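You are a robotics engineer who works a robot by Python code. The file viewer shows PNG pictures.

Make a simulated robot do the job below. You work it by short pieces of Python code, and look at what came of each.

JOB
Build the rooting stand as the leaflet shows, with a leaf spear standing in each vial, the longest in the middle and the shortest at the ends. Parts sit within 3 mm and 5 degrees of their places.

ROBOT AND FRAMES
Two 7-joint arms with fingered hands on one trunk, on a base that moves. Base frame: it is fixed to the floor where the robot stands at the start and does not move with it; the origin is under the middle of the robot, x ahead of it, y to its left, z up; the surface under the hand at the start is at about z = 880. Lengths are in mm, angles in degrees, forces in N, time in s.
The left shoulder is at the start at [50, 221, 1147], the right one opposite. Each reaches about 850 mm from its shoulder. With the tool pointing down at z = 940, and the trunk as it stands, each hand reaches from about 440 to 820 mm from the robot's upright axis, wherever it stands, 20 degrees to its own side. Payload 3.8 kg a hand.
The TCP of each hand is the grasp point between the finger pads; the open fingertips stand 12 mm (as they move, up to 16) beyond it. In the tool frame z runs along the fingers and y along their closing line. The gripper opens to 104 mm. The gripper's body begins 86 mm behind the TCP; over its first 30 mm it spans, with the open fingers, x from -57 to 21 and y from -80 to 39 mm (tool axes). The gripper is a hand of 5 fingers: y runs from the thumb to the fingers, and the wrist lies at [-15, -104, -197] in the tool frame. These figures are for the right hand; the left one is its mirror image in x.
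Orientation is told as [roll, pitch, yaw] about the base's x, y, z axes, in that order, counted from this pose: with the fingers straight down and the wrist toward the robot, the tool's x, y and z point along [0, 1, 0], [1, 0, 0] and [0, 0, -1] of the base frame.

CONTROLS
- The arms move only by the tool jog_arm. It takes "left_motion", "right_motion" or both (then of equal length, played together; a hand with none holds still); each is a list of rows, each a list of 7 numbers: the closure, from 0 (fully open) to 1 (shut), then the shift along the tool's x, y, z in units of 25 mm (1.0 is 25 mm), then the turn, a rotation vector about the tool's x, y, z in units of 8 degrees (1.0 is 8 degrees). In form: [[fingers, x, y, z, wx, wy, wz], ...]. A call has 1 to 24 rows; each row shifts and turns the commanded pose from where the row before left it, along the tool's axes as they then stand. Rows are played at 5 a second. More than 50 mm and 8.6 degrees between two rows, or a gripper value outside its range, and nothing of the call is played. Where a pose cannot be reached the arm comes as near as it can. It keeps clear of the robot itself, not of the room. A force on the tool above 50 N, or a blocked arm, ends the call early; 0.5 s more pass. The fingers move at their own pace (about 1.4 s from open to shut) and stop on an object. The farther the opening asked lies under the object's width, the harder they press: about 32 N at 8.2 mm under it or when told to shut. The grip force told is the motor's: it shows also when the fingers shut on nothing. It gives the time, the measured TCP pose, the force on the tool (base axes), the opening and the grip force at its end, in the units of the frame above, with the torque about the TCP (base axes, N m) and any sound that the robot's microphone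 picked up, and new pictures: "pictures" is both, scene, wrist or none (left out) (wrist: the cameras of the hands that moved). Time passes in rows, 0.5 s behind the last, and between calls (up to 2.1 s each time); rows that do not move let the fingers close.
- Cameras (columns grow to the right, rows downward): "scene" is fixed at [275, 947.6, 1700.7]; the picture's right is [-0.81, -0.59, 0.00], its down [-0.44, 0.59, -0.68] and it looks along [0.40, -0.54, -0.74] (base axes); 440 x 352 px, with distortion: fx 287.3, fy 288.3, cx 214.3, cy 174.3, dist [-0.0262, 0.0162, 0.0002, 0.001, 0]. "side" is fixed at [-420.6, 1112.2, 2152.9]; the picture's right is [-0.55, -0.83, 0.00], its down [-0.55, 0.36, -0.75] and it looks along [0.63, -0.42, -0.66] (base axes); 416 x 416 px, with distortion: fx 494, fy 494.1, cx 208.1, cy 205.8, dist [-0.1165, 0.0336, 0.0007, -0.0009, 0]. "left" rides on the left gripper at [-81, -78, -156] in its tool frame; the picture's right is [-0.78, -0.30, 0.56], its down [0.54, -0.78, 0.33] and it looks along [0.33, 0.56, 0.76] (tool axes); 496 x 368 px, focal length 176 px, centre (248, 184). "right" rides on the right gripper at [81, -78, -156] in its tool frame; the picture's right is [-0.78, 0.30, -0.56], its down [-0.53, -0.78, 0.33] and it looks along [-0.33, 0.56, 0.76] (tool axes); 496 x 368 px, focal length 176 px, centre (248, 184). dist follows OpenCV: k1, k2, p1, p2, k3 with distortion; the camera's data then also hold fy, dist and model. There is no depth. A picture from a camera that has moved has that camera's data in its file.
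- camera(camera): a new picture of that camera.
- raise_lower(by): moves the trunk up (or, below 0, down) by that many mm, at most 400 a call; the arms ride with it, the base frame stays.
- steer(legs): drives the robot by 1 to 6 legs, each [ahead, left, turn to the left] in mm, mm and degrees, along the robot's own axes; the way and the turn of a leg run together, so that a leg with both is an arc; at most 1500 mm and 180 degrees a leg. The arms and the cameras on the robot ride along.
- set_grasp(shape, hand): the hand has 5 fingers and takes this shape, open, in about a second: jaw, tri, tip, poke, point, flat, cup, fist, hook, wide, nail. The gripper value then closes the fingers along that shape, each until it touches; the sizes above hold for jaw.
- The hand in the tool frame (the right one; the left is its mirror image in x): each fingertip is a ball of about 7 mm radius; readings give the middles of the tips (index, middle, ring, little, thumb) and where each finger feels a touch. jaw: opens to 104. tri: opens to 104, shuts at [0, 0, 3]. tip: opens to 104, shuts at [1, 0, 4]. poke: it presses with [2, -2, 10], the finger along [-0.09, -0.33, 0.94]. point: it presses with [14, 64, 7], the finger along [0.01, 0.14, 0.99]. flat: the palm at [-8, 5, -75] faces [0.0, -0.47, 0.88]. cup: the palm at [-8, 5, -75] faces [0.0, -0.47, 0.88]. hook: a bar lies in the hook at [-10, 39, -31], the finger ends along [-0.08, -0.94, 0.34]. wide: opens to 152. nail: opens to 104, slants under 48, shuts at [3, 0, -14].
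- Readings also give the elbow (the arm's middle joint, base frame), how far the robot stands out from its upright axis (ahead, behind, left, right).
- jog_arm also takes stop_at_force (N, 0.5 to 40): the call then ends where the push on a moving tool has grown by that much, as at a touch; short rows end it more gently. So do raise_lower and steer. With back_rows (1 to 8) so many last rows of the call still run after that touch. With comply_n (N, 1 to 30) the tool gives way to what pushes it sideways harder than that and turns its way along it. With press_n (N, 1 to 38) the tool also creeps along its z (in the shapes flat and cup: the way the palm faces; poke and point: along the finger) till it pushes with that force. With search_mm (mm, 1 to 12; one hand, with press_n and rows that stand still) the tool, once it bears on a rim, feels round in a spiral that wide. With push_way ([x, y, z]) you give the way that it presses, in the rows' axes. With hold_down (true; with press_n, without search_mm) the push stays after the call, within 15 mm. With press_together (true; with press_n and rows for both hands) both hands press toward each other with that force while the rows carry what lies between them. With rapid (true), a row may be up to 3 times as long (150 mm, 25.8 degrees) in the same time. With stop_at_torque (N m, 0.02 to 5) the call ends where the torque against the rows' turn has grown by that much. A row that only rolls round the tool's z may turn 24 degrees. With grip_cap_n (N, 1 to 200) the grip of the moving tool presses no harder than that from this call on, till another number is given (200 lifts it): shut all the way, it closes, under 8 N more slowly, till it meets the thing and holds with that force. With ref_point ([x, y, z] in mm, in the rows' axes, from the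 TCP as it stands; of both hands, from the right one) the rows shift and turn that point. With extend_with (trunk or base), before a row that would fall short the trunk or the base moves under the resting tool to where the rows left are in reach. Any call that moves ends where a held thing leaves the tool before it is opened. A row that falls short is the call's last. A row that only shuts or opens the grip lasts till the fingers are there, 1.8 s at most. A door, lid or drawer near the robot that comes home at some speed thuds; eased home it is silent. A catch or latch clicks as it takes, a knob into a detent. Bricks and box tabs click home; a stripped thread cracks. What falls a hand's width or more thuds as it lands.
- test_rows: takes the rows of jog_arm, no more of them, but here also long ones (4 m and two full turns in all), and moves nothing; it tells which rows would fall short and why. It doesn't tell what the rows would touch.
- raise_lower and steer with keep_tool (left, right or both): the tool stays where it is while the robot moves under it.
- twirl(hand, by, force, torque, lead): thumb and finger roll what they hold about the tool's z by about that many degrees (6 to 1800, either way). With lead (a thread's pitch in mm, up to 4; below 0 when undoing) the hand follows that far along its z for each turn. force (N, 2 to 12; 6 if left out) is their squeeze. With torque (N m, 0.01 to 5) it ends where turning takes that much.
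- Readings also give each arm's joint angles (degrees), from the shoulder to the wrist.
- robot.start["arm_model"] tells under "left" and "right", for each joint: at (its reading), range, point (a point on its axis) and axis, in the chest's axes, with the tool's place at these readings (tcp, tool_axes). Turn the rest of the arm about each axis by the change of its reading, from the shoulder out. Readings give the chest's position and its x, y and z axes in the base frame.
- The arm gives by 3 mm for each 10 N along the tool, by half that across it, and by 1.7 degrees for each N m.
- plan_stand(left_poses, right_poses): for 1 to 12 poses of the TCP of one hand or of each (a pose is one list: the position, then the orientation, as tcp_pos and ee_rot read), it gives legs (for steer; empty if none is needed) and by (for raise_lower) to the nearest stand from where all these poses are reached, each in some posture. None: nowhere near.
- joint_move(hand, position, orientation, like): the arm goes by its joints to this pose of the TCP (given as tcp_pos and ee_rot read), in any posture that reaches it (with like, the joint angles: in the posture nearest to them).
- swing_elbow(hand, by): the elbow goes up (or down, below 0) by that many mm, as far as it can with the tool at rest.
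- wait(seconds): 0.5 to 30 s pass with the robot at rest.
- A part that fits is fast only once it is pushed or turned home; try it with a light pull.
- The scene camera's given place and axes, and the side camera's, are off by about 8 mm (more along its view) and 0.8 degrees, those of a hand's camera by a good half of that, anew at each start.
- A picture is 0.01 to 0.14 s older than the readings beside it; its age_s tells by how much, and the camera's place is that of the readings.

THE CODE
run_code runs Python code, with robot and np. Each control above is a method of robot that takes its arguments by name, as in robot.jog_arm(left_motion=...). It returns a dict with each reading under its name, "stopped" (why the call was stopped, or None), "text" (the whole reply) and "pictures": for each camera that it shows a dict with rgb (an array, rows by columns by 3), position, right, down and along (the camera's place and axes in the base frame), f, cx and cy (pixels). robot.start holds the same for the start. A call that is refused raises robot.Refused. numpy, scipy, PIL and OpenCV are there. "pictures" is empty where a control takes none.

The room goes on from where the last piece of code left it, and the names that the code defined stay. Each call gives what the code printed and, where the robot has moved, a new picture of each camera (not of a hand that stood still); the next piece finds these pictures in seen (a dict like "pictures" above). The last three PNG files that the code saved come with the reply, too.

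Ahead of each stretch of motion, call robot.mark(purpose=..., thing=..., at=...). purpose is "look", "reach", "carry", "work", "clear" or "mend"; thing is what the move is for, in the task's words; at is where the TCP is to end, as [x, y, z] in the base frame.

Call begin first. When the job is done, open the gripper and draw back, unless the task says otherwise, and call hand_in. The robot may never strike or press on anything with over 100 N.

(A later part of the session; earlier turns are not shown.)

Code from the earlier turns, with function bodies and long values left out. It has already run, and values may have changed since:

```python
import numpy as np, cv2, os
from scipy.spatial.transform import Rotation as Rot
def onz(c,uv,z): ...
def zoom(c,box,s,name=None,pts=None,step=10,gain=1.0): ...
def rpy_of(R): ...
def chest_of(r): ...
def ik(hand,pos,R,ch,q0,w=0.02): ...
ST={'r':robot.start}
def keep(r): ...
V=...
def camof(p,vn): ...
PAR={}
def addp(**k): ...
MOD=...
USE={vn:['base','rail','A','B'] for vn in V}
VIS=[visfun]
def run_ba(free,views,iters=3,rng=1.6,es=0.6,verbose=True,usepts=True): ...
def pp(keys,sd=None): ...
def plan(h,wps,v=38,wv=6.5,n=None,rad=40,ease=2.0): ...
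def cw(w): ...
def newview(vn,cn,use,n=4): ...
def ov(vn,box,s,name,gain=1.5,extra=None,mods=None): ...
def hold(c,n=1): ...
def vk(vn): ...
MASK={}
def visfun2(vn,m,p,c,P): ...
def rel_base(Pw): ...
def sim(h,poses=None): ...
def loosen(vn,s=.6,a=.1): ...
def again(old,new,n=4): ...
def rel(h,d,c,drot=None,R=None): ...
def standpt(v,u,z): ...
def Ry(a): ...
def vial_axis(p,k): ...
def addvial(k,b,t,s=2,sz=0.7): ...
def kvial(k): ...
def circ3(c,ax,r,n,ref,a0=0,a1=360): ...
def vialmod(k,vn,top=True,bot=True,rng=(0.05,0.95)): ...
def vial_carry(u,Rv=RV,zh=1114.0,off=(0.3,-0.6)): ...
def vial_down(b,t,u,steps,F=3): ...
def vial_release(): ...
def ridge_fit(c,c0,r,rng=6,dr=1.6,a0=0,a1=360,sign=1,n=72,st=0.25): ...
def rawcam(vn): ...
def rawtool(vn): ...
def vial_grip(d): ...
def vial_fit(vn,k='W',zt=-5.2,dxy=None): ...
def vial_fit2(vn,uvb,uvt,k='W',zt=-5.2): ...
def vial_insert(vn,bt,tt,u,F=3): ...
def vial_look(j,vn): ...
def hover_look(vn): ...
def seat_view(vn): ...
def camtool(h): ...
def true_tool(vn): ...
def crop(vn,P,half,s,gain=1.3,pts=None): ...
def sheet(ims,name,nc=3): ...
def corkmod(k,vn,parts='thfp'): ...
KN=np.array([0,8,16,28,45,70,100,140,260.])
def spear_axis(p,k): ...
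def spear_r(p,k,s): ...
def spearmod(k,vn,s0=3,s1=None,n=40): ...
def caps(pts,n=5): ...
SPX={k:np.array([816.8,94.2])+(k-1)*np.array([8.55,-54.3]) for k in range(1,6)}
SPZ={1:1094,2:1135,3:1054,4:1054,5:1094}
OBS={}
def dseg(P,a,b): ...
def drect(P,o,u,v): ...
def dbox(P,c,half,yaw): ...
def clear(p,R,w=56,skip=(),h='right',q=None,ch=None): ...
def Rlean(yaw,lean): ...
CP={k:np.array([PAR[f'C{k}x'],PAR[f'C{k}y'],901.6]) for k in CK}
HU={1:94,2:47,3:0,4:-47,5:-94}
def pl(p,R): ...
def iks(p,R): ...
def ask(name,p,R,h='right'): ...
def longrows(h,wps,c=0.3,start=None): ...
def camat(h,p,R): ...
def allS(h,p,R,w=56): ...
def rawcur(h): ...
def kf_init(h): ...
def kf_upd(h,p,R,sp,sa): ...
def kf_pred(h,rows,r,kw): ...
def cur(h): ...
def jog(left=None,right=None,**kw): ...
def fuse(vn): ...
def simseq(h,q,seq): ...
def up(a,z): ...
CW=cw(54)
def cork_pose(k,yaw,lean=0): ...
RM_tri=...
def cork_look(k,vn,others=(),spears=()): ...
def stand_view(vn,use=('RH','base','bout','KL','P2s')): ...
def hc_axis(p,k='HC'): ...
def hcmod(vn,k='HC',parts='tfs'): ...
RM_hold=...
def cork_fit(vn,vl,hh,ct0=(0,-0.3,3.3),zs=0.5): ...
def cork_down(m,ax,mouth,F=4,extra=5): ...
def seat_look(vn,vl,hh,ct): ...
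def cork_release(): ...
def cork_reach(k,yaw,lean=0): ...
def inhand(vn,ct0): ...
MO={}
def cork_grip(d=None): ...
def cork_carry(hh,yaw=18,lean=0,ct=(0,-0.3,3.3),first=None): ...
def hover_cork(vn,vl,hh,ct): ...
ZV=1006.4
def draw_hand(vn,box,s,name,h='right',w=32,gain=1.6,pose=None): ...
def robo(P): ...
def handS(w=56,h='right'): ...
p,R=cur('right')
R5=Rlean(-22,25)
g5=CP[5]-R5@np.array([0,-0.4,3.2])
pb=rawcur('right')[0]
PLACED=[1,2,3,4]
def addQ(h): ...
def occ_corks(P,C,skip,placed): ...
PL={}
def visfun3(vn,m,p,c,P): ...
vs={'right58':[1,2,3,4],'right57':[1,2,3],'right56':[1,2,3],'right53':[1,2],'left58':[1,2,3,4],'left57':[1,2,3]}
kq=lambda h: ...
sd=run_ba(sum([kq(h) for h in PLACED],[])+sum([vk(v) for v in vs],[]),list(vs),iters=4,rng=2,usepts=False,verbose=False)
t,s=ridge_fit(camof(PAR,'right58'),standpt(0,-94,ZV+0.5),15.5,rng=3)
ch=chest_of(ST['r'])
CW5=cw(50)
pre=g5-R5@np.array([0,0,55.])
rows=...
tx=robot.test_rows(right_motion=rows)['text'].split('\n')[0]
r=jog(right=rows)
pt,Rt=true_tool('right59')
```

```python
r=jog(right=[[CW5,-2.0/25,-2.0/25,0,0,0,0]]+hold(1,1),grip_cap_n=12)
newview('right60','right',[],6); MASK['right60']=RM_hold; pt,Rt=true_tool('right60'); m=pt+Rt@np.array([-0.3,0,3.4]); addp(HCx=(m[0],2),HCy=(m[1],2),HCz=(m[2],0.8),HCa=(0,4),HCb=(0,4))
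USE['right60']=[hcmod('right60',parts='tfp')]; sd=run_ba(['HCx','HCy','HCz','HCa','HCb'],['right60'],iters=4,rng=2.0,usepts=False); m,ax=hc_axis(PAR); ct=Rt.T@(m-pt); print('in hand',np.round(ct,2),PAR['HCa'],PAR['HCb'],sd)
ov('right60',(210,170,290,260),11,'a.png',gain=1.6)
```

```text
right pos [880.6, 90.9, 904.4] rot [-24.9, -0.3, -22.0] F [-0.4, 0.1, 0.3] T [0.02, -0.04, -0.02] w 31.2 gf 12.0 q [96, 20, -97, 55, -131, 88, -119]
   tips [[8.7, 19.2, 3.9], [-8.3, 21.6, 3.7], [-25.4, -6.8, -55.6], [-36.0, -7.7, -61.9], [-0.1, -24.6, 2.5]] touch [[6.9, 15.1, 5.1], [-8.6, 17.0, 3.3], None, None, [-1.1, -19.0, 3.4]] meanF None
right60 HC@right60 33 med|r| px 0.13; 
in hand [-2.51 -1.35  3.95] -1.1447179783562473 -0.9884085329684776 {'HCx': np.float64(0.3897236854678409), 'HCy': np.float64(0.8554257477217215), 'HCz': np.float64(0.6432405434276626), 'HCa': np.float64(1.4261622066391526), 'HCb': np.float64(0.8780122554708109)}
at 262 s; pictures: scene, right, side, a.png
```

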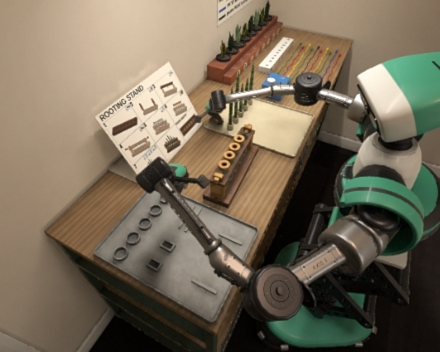

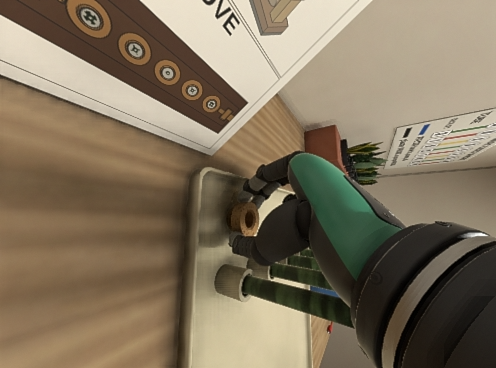

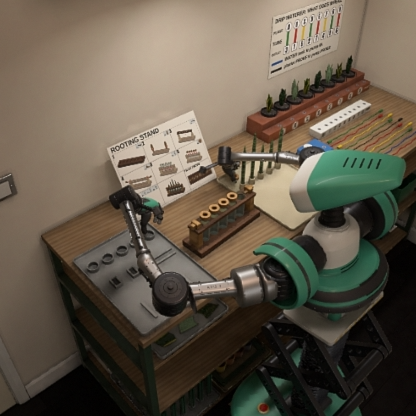

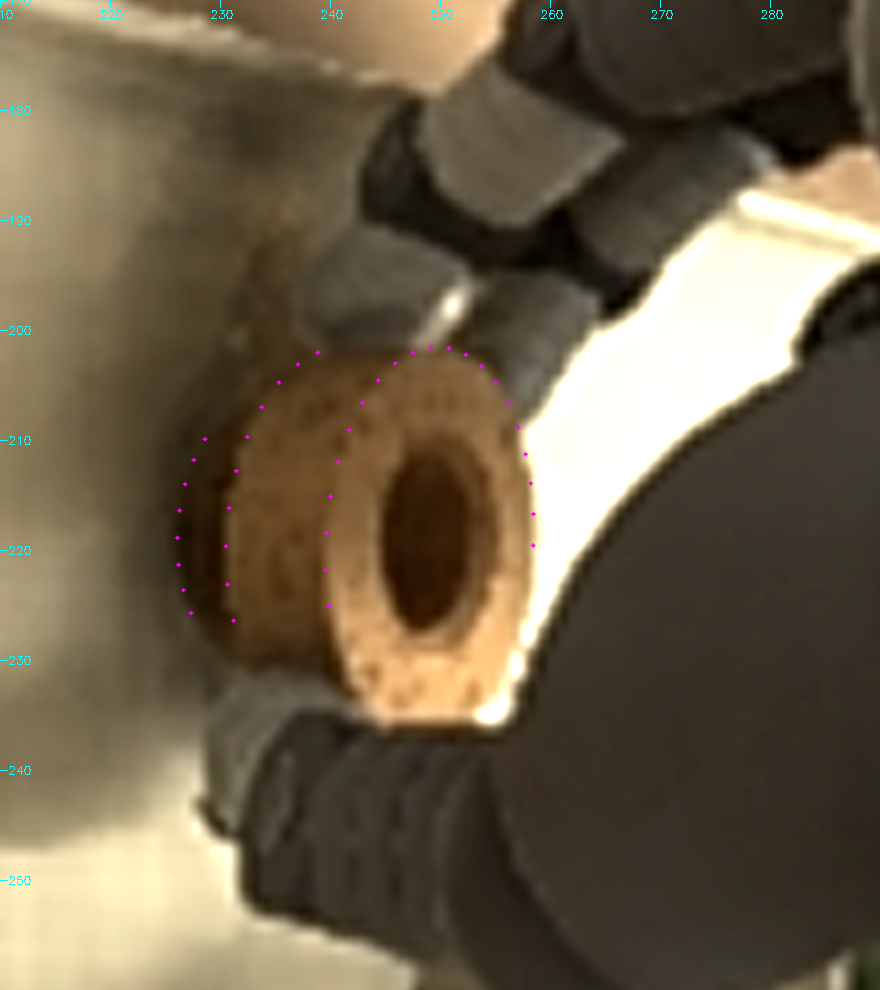

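```python
MO[5]=np.array([-1.5,0.5]); p,R=cur('right')
rows=cork_carry(5,yaw=22,lean=25,ct=ct,first=[(p-R@np.array([0,0,65.]),None,1),([835,190,1050],Rlean(-14,25),1)])
for q,Q in plan.poses: print(np.round(q),np.round(rpy_of(Q)),clear(q,Q,32))
```

```text
14 rows (-2.5, 'index', 'corks')
q end [ 108.   35.  -87.  117. -123.   98. -124.] min [  96.   14.  -97.   51. -131.   89. -127.] max [ 110.   35.  -85.  117. -120.  103. -119.]
every row is in reach
[880.  93. 910.] [-25.  -0. -22.] (17.4, 'palm', 'S1')
[883. 103. 932.] [-25.  -0. -22.] (26.9, 'palm', 'S1')
[881. 121. 964.] [-25.  -0. -22.] (39.9, 'thumb', 'S1')
[871. 142. 994.] [-25.  -0. -19.] (47.2, 'ring', 'S1')
[ 853.  163. 1019.] [-25.  -0. -17.] (47.7, 'ring', 'S1')
[ 828.  182. 1039.] [-25.  -0. -14.] (54.5, 'ring', 'S1')
[ 805.  191. 1049.] [-25.   0.  -8.] (65.3, 'ring', 'S1')
[ 782.  198. 1055.] [-25.   0.  -2.] (56.7, 'thumb', 'corks')
[ 755.  203. 1059.] [-25.   0.   4.] (39.8, 'thumb', 'corks')
[ 727.  208. 1062.] [-25.   0.  11.] (33.2, 'thumb', 'corks')
[ 700.  212. 1065.] [-25.   0.  17.] (36.1, 'thumb', 'corks')
[ 683.  215. 1058.] [-25.   0.  22.] (25.0, 'index', 'corks')
[ 679.  216. 1036.] [-25.   0.  22.] (1.8, 'index', 'corks')
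[ 679.  216. 1031.] [-25.   0.  22.] (-2.5, 'index', 'corks')
at 262 s; pictures: scene, side
```

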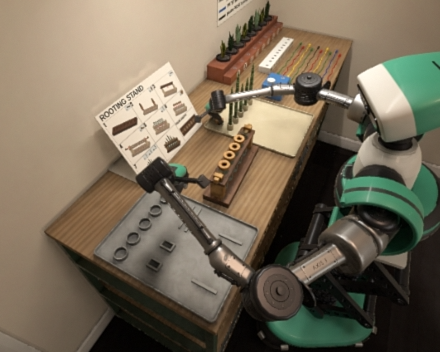

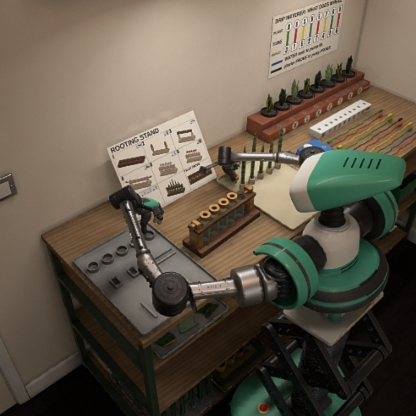

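```python
r=jog(right=rows)
def stand_view(vn,use=('RH','base','bout','KL','P2s'),qs=None):
    newview(vn,'right',list(use),6); MASK[vn]=RM_tri; PL[vn]=list(PLACED); loosen(vn,1.5,.25)
    USE[vn]+=[hcmod(vn,f'Q{h}','tf') for h in (PLACED if qs is None else qs)]
    run_ba(vk(vn),[vn],iters=4,rng=2.5,usepts=False); fuse(vn)
def left_view(vl):
    again('left58',vl,8); PL[vl]=list(PLACED); USE[vl]=[m for m in USE[vl] if '@' not in m]+[hcmod(vl,f'Q{h}','tf') for h in PLACED]
    for i in range(6): PAR[f'{vl}_{i}']=PAR[f'left58_{i}']
    loosen(vl,1.5,.25); run_ba(vk(vl),[vl],iters=3,rng=1.5,usepts=False,verbose=False)
stand_view('right61'); left_view('left61')
m,ax,t=cork_fit('right61','left61',5,ct0=ct,zs=0.8)
ov('right61',(120,120,300,300),5.5,'b.png')
```

```text
right pos [679.4, 216.9, 1029.9] rot [-24.9, 0.0, 22.2] F [-0.5, -0.7, 0.2] T [0.01, -0.03, 0.0] w 29.5 gf 11.9 q [107, 35, -86, 117, -124, 99, -125]
   tips [[9.2, 19.5, 4.2], [-9.1, 21.4, 4.5], [-24.7, -3.9, -66.1], [-36.6, -6.4, -70.9], [0.6, -23.7, 3.3]] touch [[7.1, 15.4, 5.3], [-7.9, 17.2, 2.9], None, None, [-0.8, -19.0, 3.3]] meanF None
   kf innov [ 0.9  0.9 -1.3] [0.09 0.04 0.2 ] est [ 678.8  216.2 1030.8] [-24.99  -0.01  22.04]
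right61 RH 76 med|r| px 0.29; right61 base 55 med|r| px 0.24; right61 bout 26 med|r| px 0.09; right61 P2s 3 med|r| px 0.3; right61 Q1@right61 34 med|r| px 0.16; right61 Q2@right61 47 med|r| px 0.15; right61 Q3@right61 48 med|r| px 0.2; right61 Q4@right61 46 med|r| px 0.18; 
   cam innov [-0.5  1.8  0.8] [ 0.06 -0.21  0.08] est [ 678.5  217.  1031.1] [-25.    -0.08  22.05]
right61 HC@right61 30 med|r| px 0.19; 
right61 HC@right61 30 med|r| px 0.2; left61 HC@left61 45 med|r| px 0.18; 
cork mid [  0.02 -92.22 124.57] in tool [-3.45 -0.14  4.24] tilt -0.6 3.6 plug [ -0.01 -93.25 108.31] | mouth [ -1.01 -93.69 101.71] 5.8 {'HCx': 0.37, 'HCy': 0.39, 'HCz': 0.28, 'HCa': 0.73, 'HCb': 0.77}
at 265 s; pictures: scene, right, side, a.png, b.png
```

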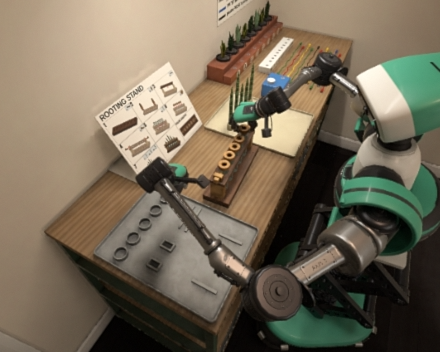

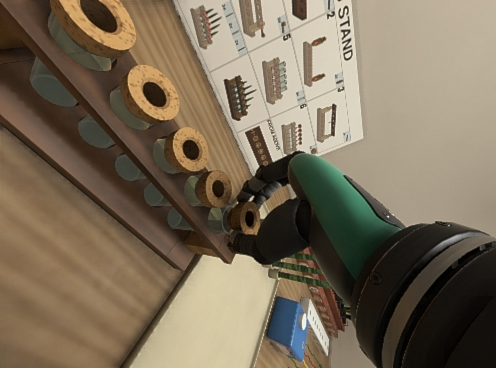

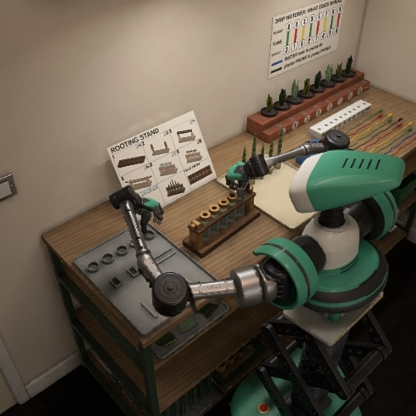

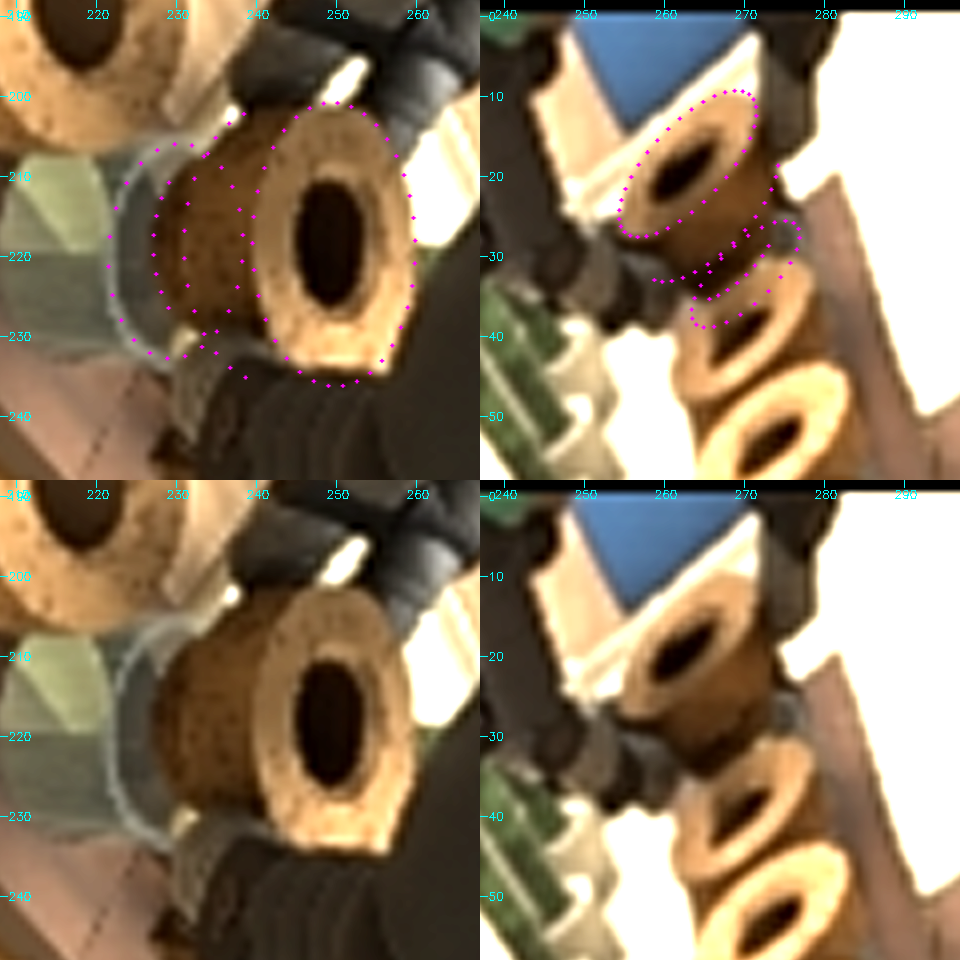

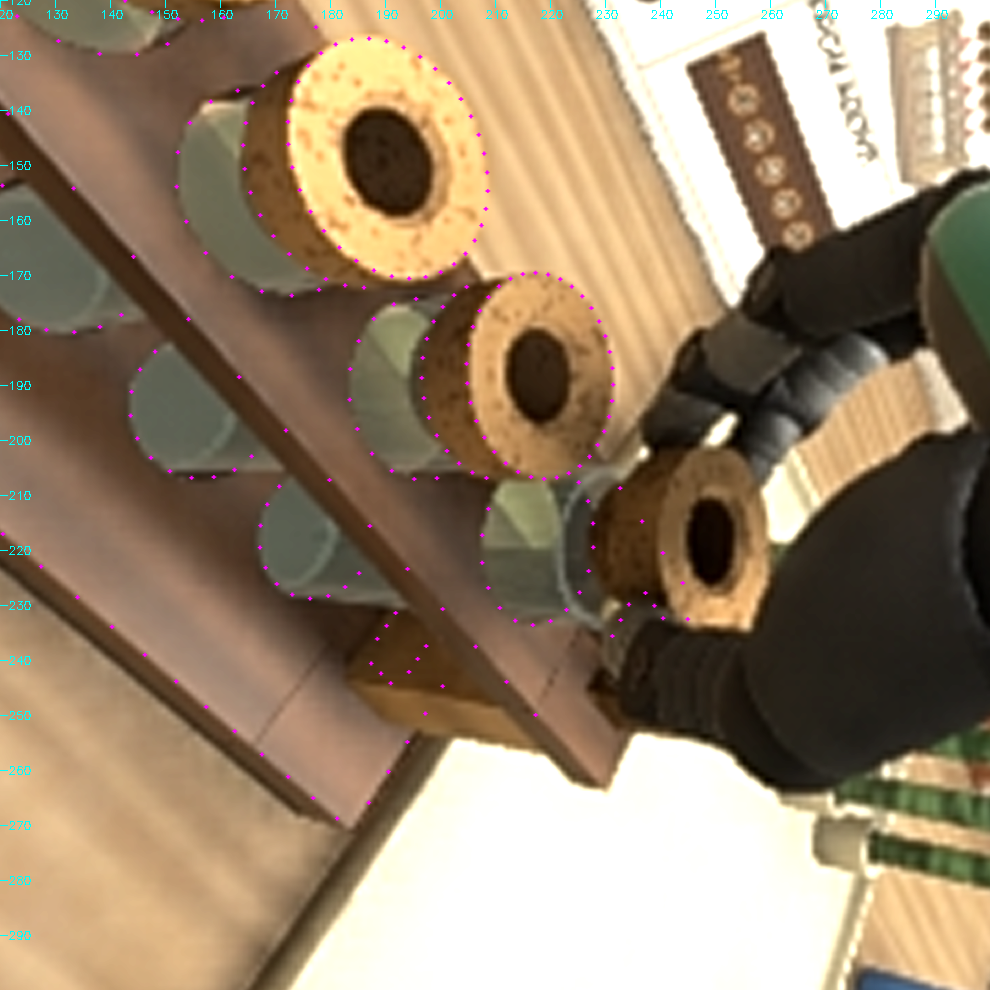

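```python
def cork_down2(m,ax,mouth,F=4,extra=5,k=0.9):
    p,R=cur('right'); pb=m-ax*16.3; w=np.cross(ax,[0,0,1.])*k; D=Rot.from_rotvec(w).as_matrix()
    d=np.r_[(mouth-pb)[:2],0]+(pb+D@(p-pb)-p); gap=pb[2]-ZV; tot=gap+10.5+extra; print('shift',np.round(d,2),'turn',np.round(np.degrees(w),1),'gap',round(gap,1))
    a=max(gap-4,0.5); R1=Rot.from_rotvec(w*0.6).as_matrix()@R; R2=D@R
    rows=[rel('right',d*0.6+[0,0,-a*0.4],1,np.degrees(w)*0.6,R=R),rel('right',d*0.4+[0,0,-a*0.6],1,np.degrees(w)*0.4,R=R1)]
    n=int(np.ceil((tot-a)/2.0)); rows+=[rel('right',[0,0,-(tot-a)/n],1,R=R2) for i in range(n)]
    z0=rawcur('right')[0][2]; r=jog(right=rows,stop_at_force=F); dz=z0-rawcur('right')[0][2]
    print('went down',round(dz,1),'of',round(gap+10.5,1),'to seat'); return r
r=cork_down2(m,ax,standpt(-1.1,-93.7,ZV))
stand_view('right62'); left_view('left62')
m,ax,t=cork_fit('right62','left62',5,ct0=(-3.4,-0.1,4.0),zs=1.0)
```

```text
shift [-0.8  -1.69  0.25] turn [ 3.2  0.6 -0. ] gap 6.6
right pos [680.7, 213.9, 1013.7] rot [-21.7, -0.7, 22.1] F [0.4, 0.3, 1.8] T [-0.01, 0.01, 0.0] w 29.0 gf 11.6 q [104, 37, -86, 119, -125, 96, -123]
   tips [[9.2, 19.5, 4.2], [-9.1, 21.4, 4.5], [-24.7, -3.9, -66.1], [-36.6, -6.4, -70.9], [0.6, -23.7, 3.3]] touch [[6.6, 14.5, 4.5], [-8.0, 16.9, 3.4], None, None, [-0.7, -19.1, 3.4]] meanF None
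   kf innov [ 3.  -1.4  4.4] [0.06 0.11 0.07] est [ 678.5  215.  1013.6] [-21.78  -0.77  22.04]
STOPPED stopped in row 12 (right hand): the force on the tool changed by as much as was asked; the commanded pose now lies on the row's line, as far along as the tool got
went down 16.2 of 17.1 to seat
right62 RH 72 med|r| px 0.35; right62 base 59 med|r| px 0.27; right62 bout 26 med|r| px 0.09; right62 P2s 4 med|r| px 0.25; right62 Q1@right62 29 med|r| px 0.14; right62 Q2@right62 48 med|r| px 0.19; right62 Q3@right62 47 med|r| px 0.19; right62 Q4@right62 40 med|r| px 0.2; 
   cam innov [0.1 1.1 1.4] [-0.02 -0.22  0.02] est [ 678.5  215.4 1014.6] [-21.81  -0.82  22.04]
right62 HC@right62 28 med|r| px 0.13; 
right62 HC@right62 26 med|r| px 0.13; left62 HC@left62 37 med|r| px 0.16; 
cork mid [  0.05 -94.27 108.06] in tool [-3.83 -0.01  3.94] tilt 0.1 -0.4 plug [  0.05 -94.16  91.76] | mouth [  1.67 -94.8  101.71] -0.1 {'HCx': 0.39, 'HCy': 0.46, 'HCz': 0.33, 'HCa': 0.75, 'HCb': 0.8}
at 268 s; pictures: scene, right, side, a.png
```

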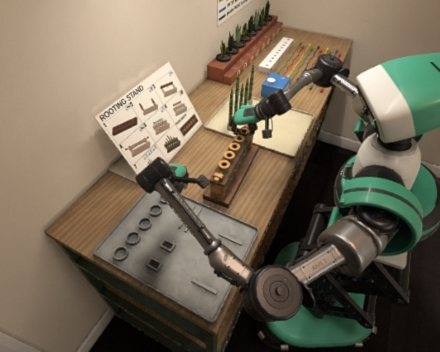

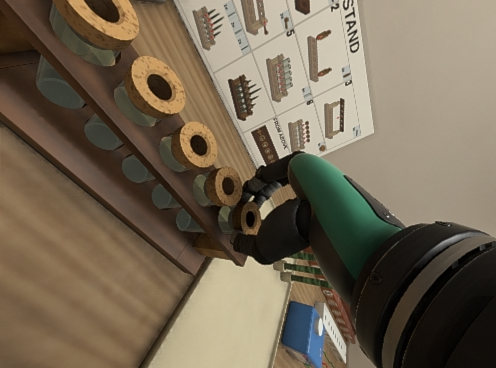

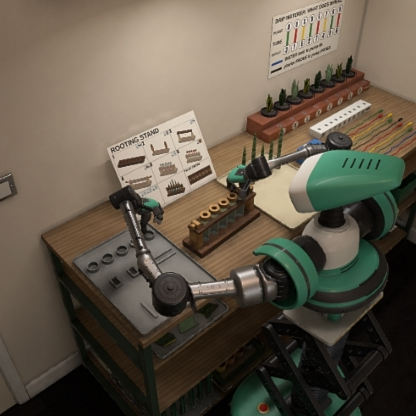

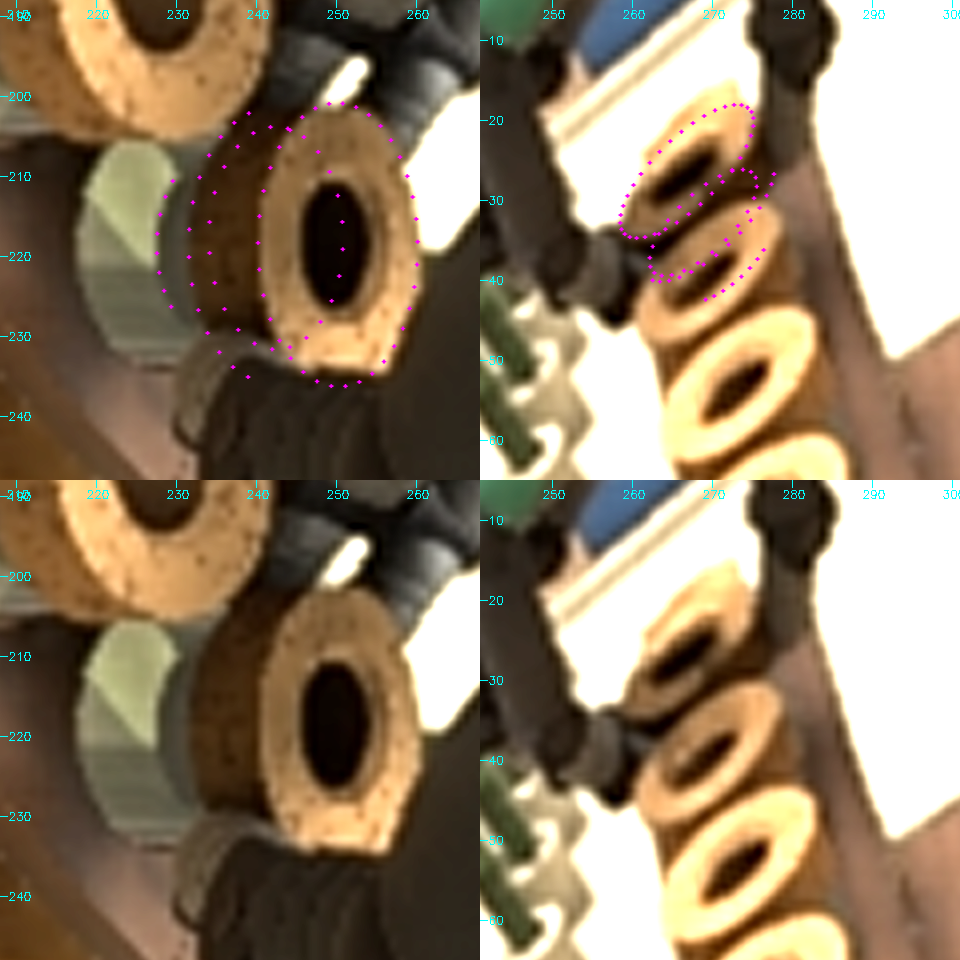

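```python
zoom(V['right59'][1],(40,0,260,150),4.6,'a.png',gain=1.1)
zoom(V['left32'][1],(300,20,496,150),5.3,'b.png',gain=1.1)
add={'right43':[2,3,4,5],'right46':[1,2,3,4,5],'right50':[1,2,3,4,5],'right54':[2,3,4,5],'left41':[1,2,3,4,5],'left38':[1,2,3,4],'left35':[1,2,3],'left42':[1,2,3],'right42':[1,2,3,4,5],'left39':[1,2,3]}
for k in range(1,6):
    for a,v in zip(('tx','ty','bx','by'),np.r_[SPX[k],SPX[k]]): addp(**{f'S{k}{a}':(v,1.5)})
for vn,ks in add.items(): USE[vn]=[m for m in USE[vn] if not m.startswith('S')]+[spearmod(k,vn) for k in ks]
free=[f'S{k}{a}' for k in range(1,6) for a in('tx','ty','bx','by')]+[f'r{cl}{i}' for cl in 'sml' for i in range(len(KN))]+sum([vk(v) for v in add],[])
sd=run_ba(free,list(add),iters=3,rng=1.5,usepts=False,verbose=False)
for k in range(1,6): print(k,np.round(spear_axis(PAR,k),1).tolist(),[round(float(sd[f'S{k}{a}']),2) for a in('tx','ty','bx','by')])
for cl in 'sml': print(cl,[round(float(PAR[f'r{cl}{i}']),2) for i in range(len(KN))])
ov('right50',(90,0,470,150),2.8,'c.png')
```

```text
1 [[816.4, 94.0, 886.0], [817.4, 94.2, 1093.8]] [0.42, 0.13, 0.41, 0.14]
2 [[825.8, 39.7, 886.0], [825.9, 39.8, 1135.0]] [0.47, 0.2, 0.36, 0.15]
3 [[833.9, -14.4, 886.0], [834.1, -14.7, 1053.9]] [0.39, 0.23, 0.37, 0.2]
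4 [[842.2, -68.7, 886.0], [842.4, -69.1, 1054.0]] [0.45, 0.28, 0.48, 0.27]
5 [[850.8, -123.1, 886.0], [850.7, -123.5, 1094.0]] [0.7, 0.47, 0.68, 0.46]
s [0.92, 3.21, 4.13, 5.64, 6.74, 7.66, 7.61, 7.15, 6.4]
m [0.68, 2.94, 3.58, 5.06, 6.27, 7.33, 7.44, 7.3, 6.87]
l [0.55, 2.31, 3.38, 4.25, 5.84, 6.69, 7.62, 7.56, 7.39]
at 268 s; pictures: a.png, b.png, c.png
```

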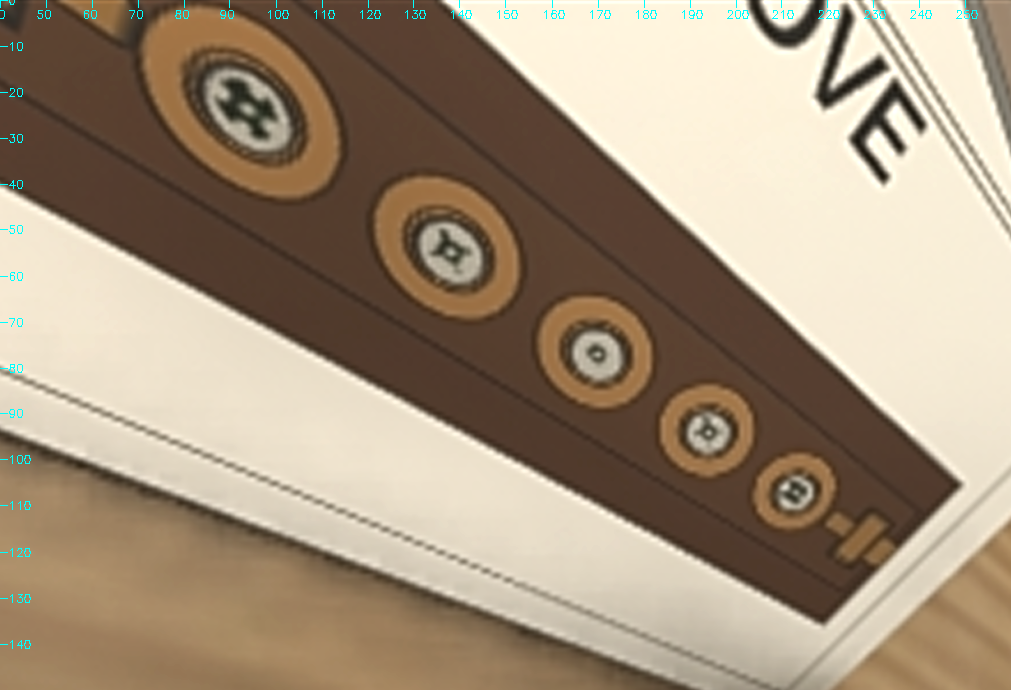

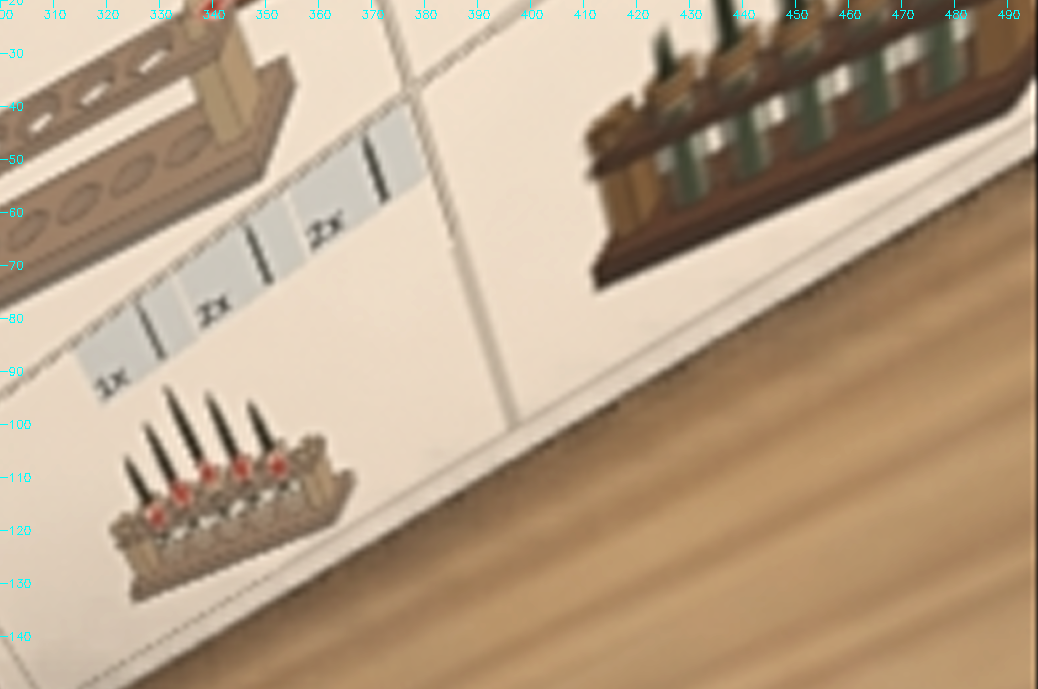

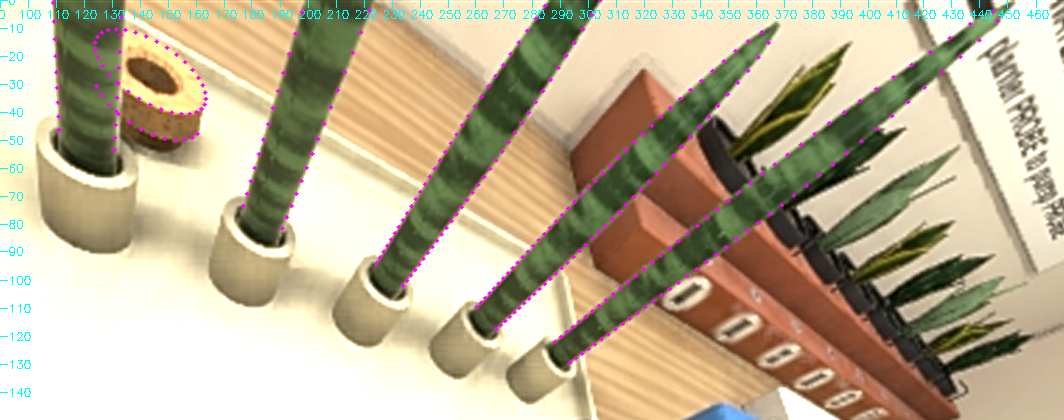

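```python
for k in range(1,6):
    b,t=spear_axis(PAR,k); SPX[k]=(b[:2]+t[:2])/2
SG={3:25,4:25,1:43,5:43,2:46}; SW=cw(36); SL={k:SPZ[k]-885.3 for k in SPZ}
OBS['corks']=lambda P:np.min([dseg(P,standpt(0,u,990),standpt(0,u,1000))-19 for u in HU.values()],0)
def spear_pose(k,yaw):
    R=Rlean(yaw,0); return np.r_[SPX[k],SPZ[k]-SG[k]]-R@np.array([0,0,0.]),R
def check(rows,w,skip=(),i0=0):
    print(len(rows),'rows',min(clear(q,Q,w,skip) for q,Q in plan.poses[i0:])); sim('right'); tx=robot.test_rows(right_motion=rows)['text'].split('\n')[0]; print(tx); assert tx.startswith('every')
cork_release(); PLACED=[1,2,3,4,5]
p,R=cur('right'); g,Rg=spear_pose(3,0)
robot.mark(purpose='reach',thing='short leaf spear',at=[float(x) for x in g])
rows=plan('right',[(p+[0,0,62],None,CW),([735,20,1096],Rlean(2,0),SW),(np.r_[g[:2],1096],Rg,SW),(g,Rg,SW)],v=34,rad=[30,70,24],ease=2.5)
for i,rw in enumerate(rows): rw[0]=CW if i<3 else SW
for q,Q in plan.poses: print(np.round(q),np.round(rpy_of(Q)),clear(q,Q,40))
check(rows,40,('S3',),1)
```

```text
right pos [680.3, 214.0, 1014.2] rot [-21.7, -0.7, 22.1] F [0.1, -0.4, 0.8] T [-0.02, -0.01, 0.01] w 53.3 gf 0.1 q [104, 38, -86, 119, -125, 96, -123]
   tips [[7.3, 33.5, 3.6], [-8.9, 34.1, 3.5], [-25.4, -7.0, -55.8], [-36.7, -7.0, -62.5], [0.4, -35.0, 3.3]] touch None meanF [-0.18, -0.14, 0.61]
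[ 678.  215. 1019.] [-22.  -1.  22.] (4.9, 'index', 'corks')
[ 678.  215. 1041.] [-22.  -1.  22.] (18.2, 'index', 'corks')
[ 681.  207. 1071.] [-22.  -1.  22.] (43.0, 'index', 'corks')
[ 688.  181. 1080.] [-18.  -1.  19.] (55.3, 'index', 'corks')
[ 698.  149. 1083.] [-14.  -1.  15.] (64.5, 'index', 'tenons')
[ 707.  118. 1086.] [-11.  -1.  12.] (60.3, 'middle', 'S1')
[ 716.   86. 1089.] [-7. -1.  9.] (48.2, 'middle', 'S1')
[ 728.   55. 1092.] [-3. -1.  5.] (38.6, 'middle', 'S2')
[ 746.   29. 1095.] [0. 0. 2.] (20.6, 'index', 'S2')
[ 772.    8. 1096.] [0. 0. 1.] (6.6, 'index', 'S2')
[ 803.   -4. 1096.] [0. 0. 1.] (19.1, 'index', 'S2')
[ 831.  -14. 1086.] [0. 0. 0.] (27.2, 'middle', 'S3')
[ 834.  -15. 1054.] [0. 0. 0.] (13.6, 'thumb', 'S3')
[ 834.  -15. 1033.] [0. 0. 0.] (13.5, 'thumb', 'S3')
[ 834.  -15. 1029.] [0. 0. 0.] (13.5, 'thumb', 'S3')
15 rows (6.6, 'index', 'S2')
q end [  98.   62.  -77.   91. -112.   74. -142.] min [  98.   37.  -86.   89. -124.   74. -144.] max [ 109.   67.  -73.  119. -107.   99. -123.]
every row is in reach
at 270 s; pictures: scene, right, side
```

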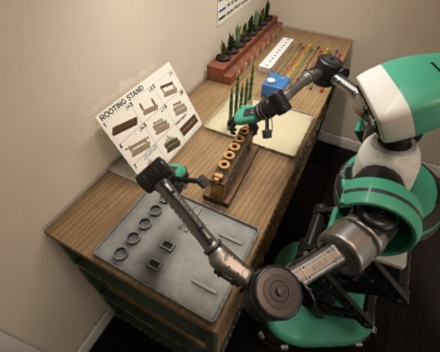

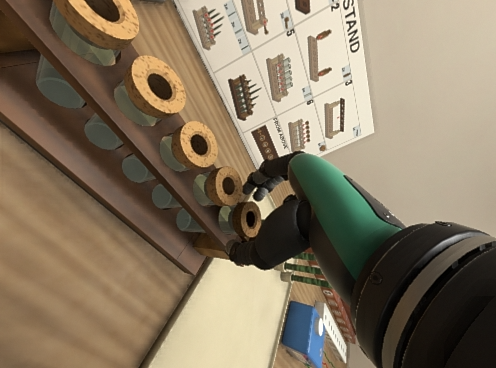

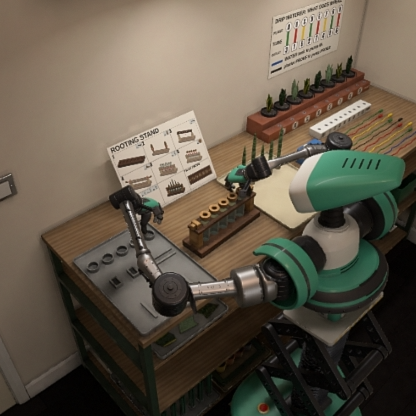

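```python
rows=plan('right',[(p+[0,0,62],None,CW),([712,-32,1094],Rlean(0,0),SW),(np.r_[g[:2],1094],Rg,SW),(g,Rg,SW)],v=32,rad=[30,70,24],ease=2.5)
for i,rw in enumerate(rows): rw[0]=CW if i<3 else SW
print([clear(q,Q,40,('S3',))[0] for q,Q in plan.poses])
check(rows,40,('S3',),2)
assert min(clear(q,Q,40,('S3',))[0] for q,Q in plan.poses[2:])>20
r=jog(right=rows)
RM_sp=[[(246,172),(290,148),(310,148),(400,200),(496,200),(496,368),(350,368),(310,258),(262,268),(224,256),(226,232),(256,230),(268,212),(283,193),(264,208),(238,202),(238,182)]]
def spear_look(k,vn,others):
    newview(vn,'right',[],6); MASK[vn]=RM_sp; loosen(vn,1.2,.2)
    USE[vn]=[spearmod(j,vn,n=50) for j in (k,)+tuple(others)]
    run_ba(vk(vn),[vn],iters=4,rng=2.0,usepts=False); fuse(vn)
    pt,Rt=true_tool(vn); b,t=spear_axis(PAR,k); c=t+(b-t)*(t[2]-pt[2]+3.5)/(t[2]-b[2]); ct=Rt.T@(c-pt)
    print('tool',np.round(pt,1),np.round(rpy_of(Rt),2),'spear at fingertip level in tool',np.round(ct,2),'tip',np.round(Rt.T@(t-pt),1))
    ov(vn,(150,150,310,290),6.5,'a.png',gain=1.4,extra=t[None])
    return ct
ct=spear_look(3,'right63',(1,2,4,5))
```

```text
[4.9, 17.3, 40.9, 52.2, 60.5, 65.2, 66.2, 66.2, 62.3, 56.0, 48.6, 36.5, 34.3, 41.6, 30.9, 21.9, 18.5]
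17 rows (18.5, 'ring', 'S4')
q end [  99.   62.  -77.   91. -112.   73. -142.] min [  99.   37.  -86.   89. -124.   73. -144.] max [ 109.   75.  -72.  122. -106.   99. -123.]
every row is in reach
Traceback (most recent call last):
  File "code161", line 6, in <module>
    assert min(clear(q,Q,40,('S3',))[0] for q,Q in plan.poses[2:])>20
           ^^^^^^^^^^^^^^^^^^^^^^^^^^^^^^^^^^^^^^^^^^^^^^^^^^^^^^^^^^
AssertionError
at 270 s; pictures: scene, side
```

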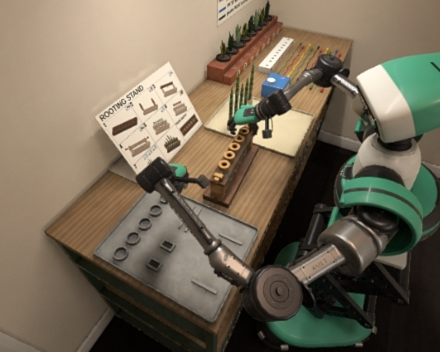

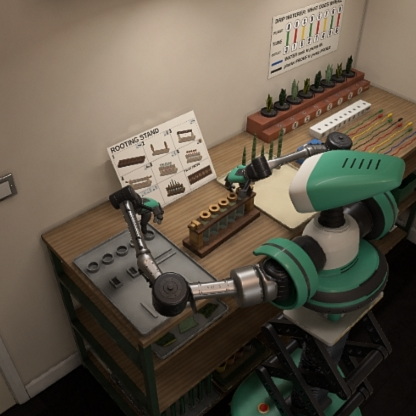

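```python
r=jog(right=rows)
RM_sp=[[(246,172),(290,148),(310,148),(400,200),(496,200),(496,368),(350,368),(310,258),(262,268),(224,256),(226,232),(256,230),(268,212),(283,193),(264,208),(238,202),(238,182)]]
def spear_look(k,vn,others):
    newview(vn,'right',[],6); MASK[vn]=RM_sp; loosen(vn,1.2,.2)
    USE[vn]=[spearmod(j,vn,n=50) for j in (k,)+tuple(others)]
    run_ba(vk(vn),[vn],iters=4,rng=2.0,usepts=False); fuse(vn)
    pt,Rt=true_tool(vn); b,t=spear_axis(PAR,k); c=t+(b-t)*(t[2]-pt[2]+3.5)/(t[2]-b[2]); ct=Rt.T@(c-pt)
    print('tool',np.round(pt,1),np.round(rpy_of(Rt),2),'spear at fingertip level in tool',np.round(ct,2),'tip',np.round(Rt.T@(t-pt),1))
    ov(vn,(150,150,310,290),6.5,'a.png',gain=1.4,extra=t[None])
    return ct
ct=spear_look(3,'right63',(1,2,4,5))
```

```text
right pos [836.2, -17.5, 1029.4] rot [-0.2, 0.1, 0.0] F [-0.3, 0.2, -0.8] T [0.0, 0.01, 0.02] w 36.5 gf 0.0 q [100, 62, -78, 91, -112, 74, -143]
   tips [[7.6, 24.7, 3.5], [-9.0, 24.9, 4.0], [-23.1, -7.9, -55.5], [-35.7, -7.7, -61.6], [0.8, -25.6, 2.8]] touch None meanF None
   kf innov [ 2.2 -2.9  0.4] [-0.2  0.1  0. ] est [ 834.5  -15.2 1029.2] [-0.03  0.01  0.  ]
right63 S3@right63 100 med|r| px 0.15; right63 S1@right63 98 med|r| px 0.33; right63 S2@right63 99 med|r| px 0.24; 
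   cam innov [ 2.2 -0.2  0. ] [-0.28  0.    0.02] est [ 835.4  -15.2 1029.2] [-0.11  0.02  0.03]
tool [ 836.7  -15.4 1029.2] [-0.31  0.01  0.03] spear at fingertip level in tool [ 0.74 -2.67  3.5 ] tip [  0.5  -2.6 -24.7]
at 274 s; pictures: scene, right, side, a.png
```

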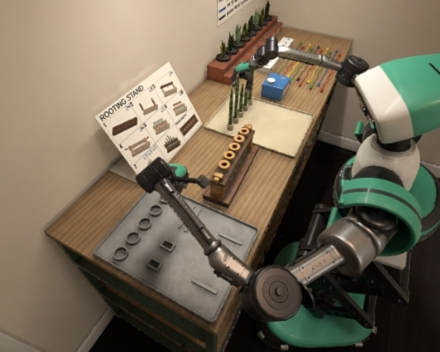

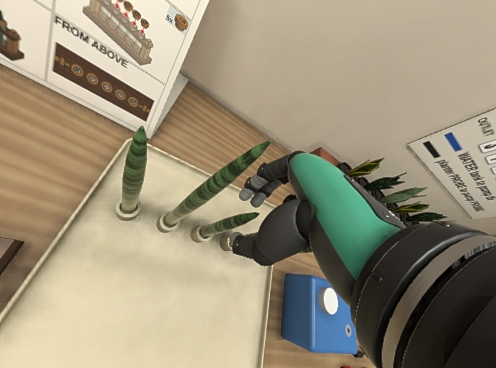

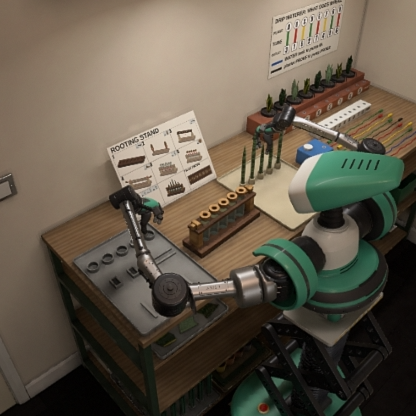

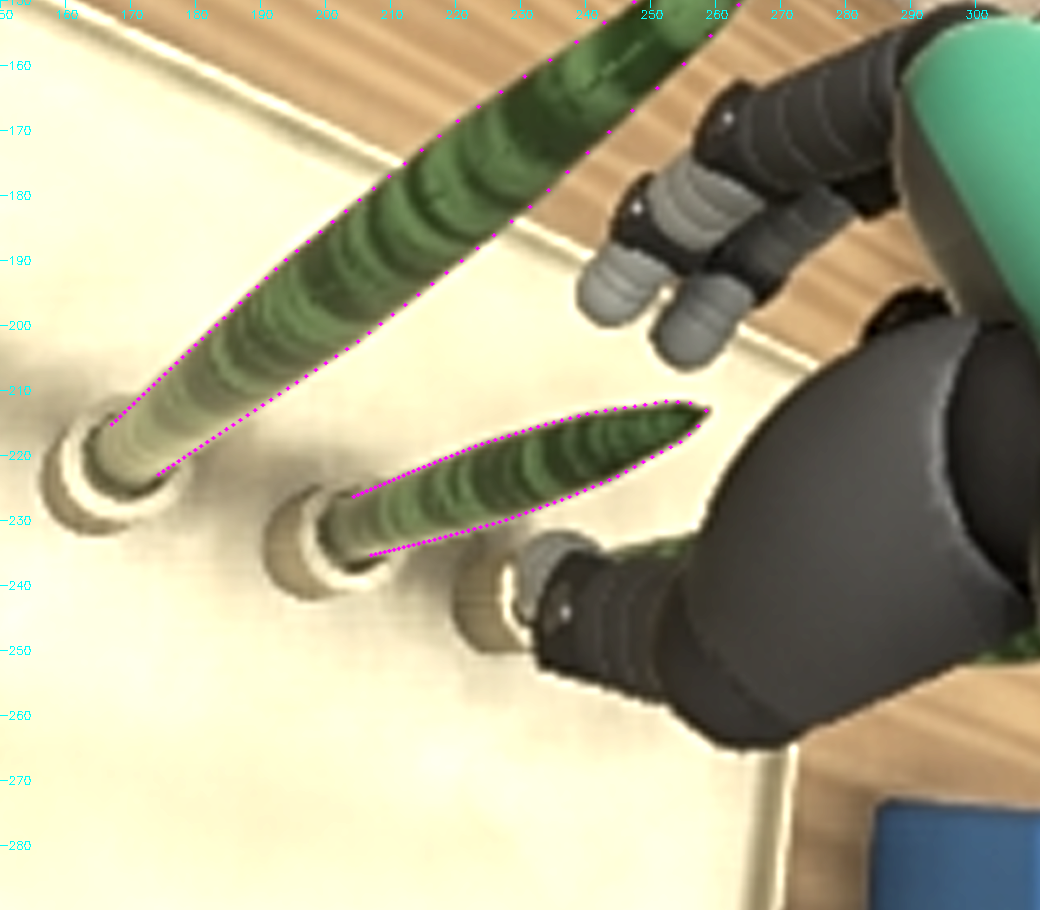

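```python
cc=camat('right',np.zeros(3),np.eye(3))
for uv,z in (((243.7,194.8),3.8),((255.5,201.3),3.8),((235.3,237.3),3.0)): print(np.round(onz(cc,uv,z),2))
def spear_grip(d,F=8):
    r=jog(right=[[SW]+[float(x) for x in np.array(d)/25]+[0,0,0]]+hold(1,1),grip_cap_n=F)
    if r['right_finger_force']<F*0.6: r=jog(right=hold(1,2))
    return r
```

```text
[ 9.79 23.31  3.8 ]
[-7.53 24.76  3.8 ]
[  1.89 -25.09   3.  ]
at 274 s; pictures: none, as the robot has not moved
```

```python
r=spear_grip([-0.3,-3.3,0])
newview('right64','right',[],6); MASK['right64']=RM_sp; loosen('right64',1.2,.2); USE['right64']=[spearmod(j,'right64',n=50) for j in (1,2)]
run_ba(vk('right64'),['right64'],iters=3,rng=2.0,usepts=False)
ov('right64',(180,170,300,270),9,'a.png',gain=1.5,extra=MOD[spearmod(3,'right64')](PAR)[0])
```

```text
right pos [831.8, -16.6, 1027.9] rot [-0.2, 0.1, 0.0] F [-0.1, -0.5, 0.5] T [0.01, 0.0, 0.0] w 1.9 gf 5.0 q [99, 63, -78, 92, -112, 74, -142]
   tips [[9.0, 2.8, 3.8], [-9.0, 5.1, 2.6], [-25.4, -8.1, -57.1], [-36.2, -8.2, -62.4], [-0.1, -10.5, 2.7]] touch [[3.1, 0.1, 4.6], [-3.7, 2.1, 3.4], None, None, [-0.4, -4.4, 3.8]] meanF None
right64 S1@right64 99 med|r| px 0.37; right64 S2@right64 100 med|r| px 0.24;
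at 276 s; pictures: scene, right, side, a.png
```

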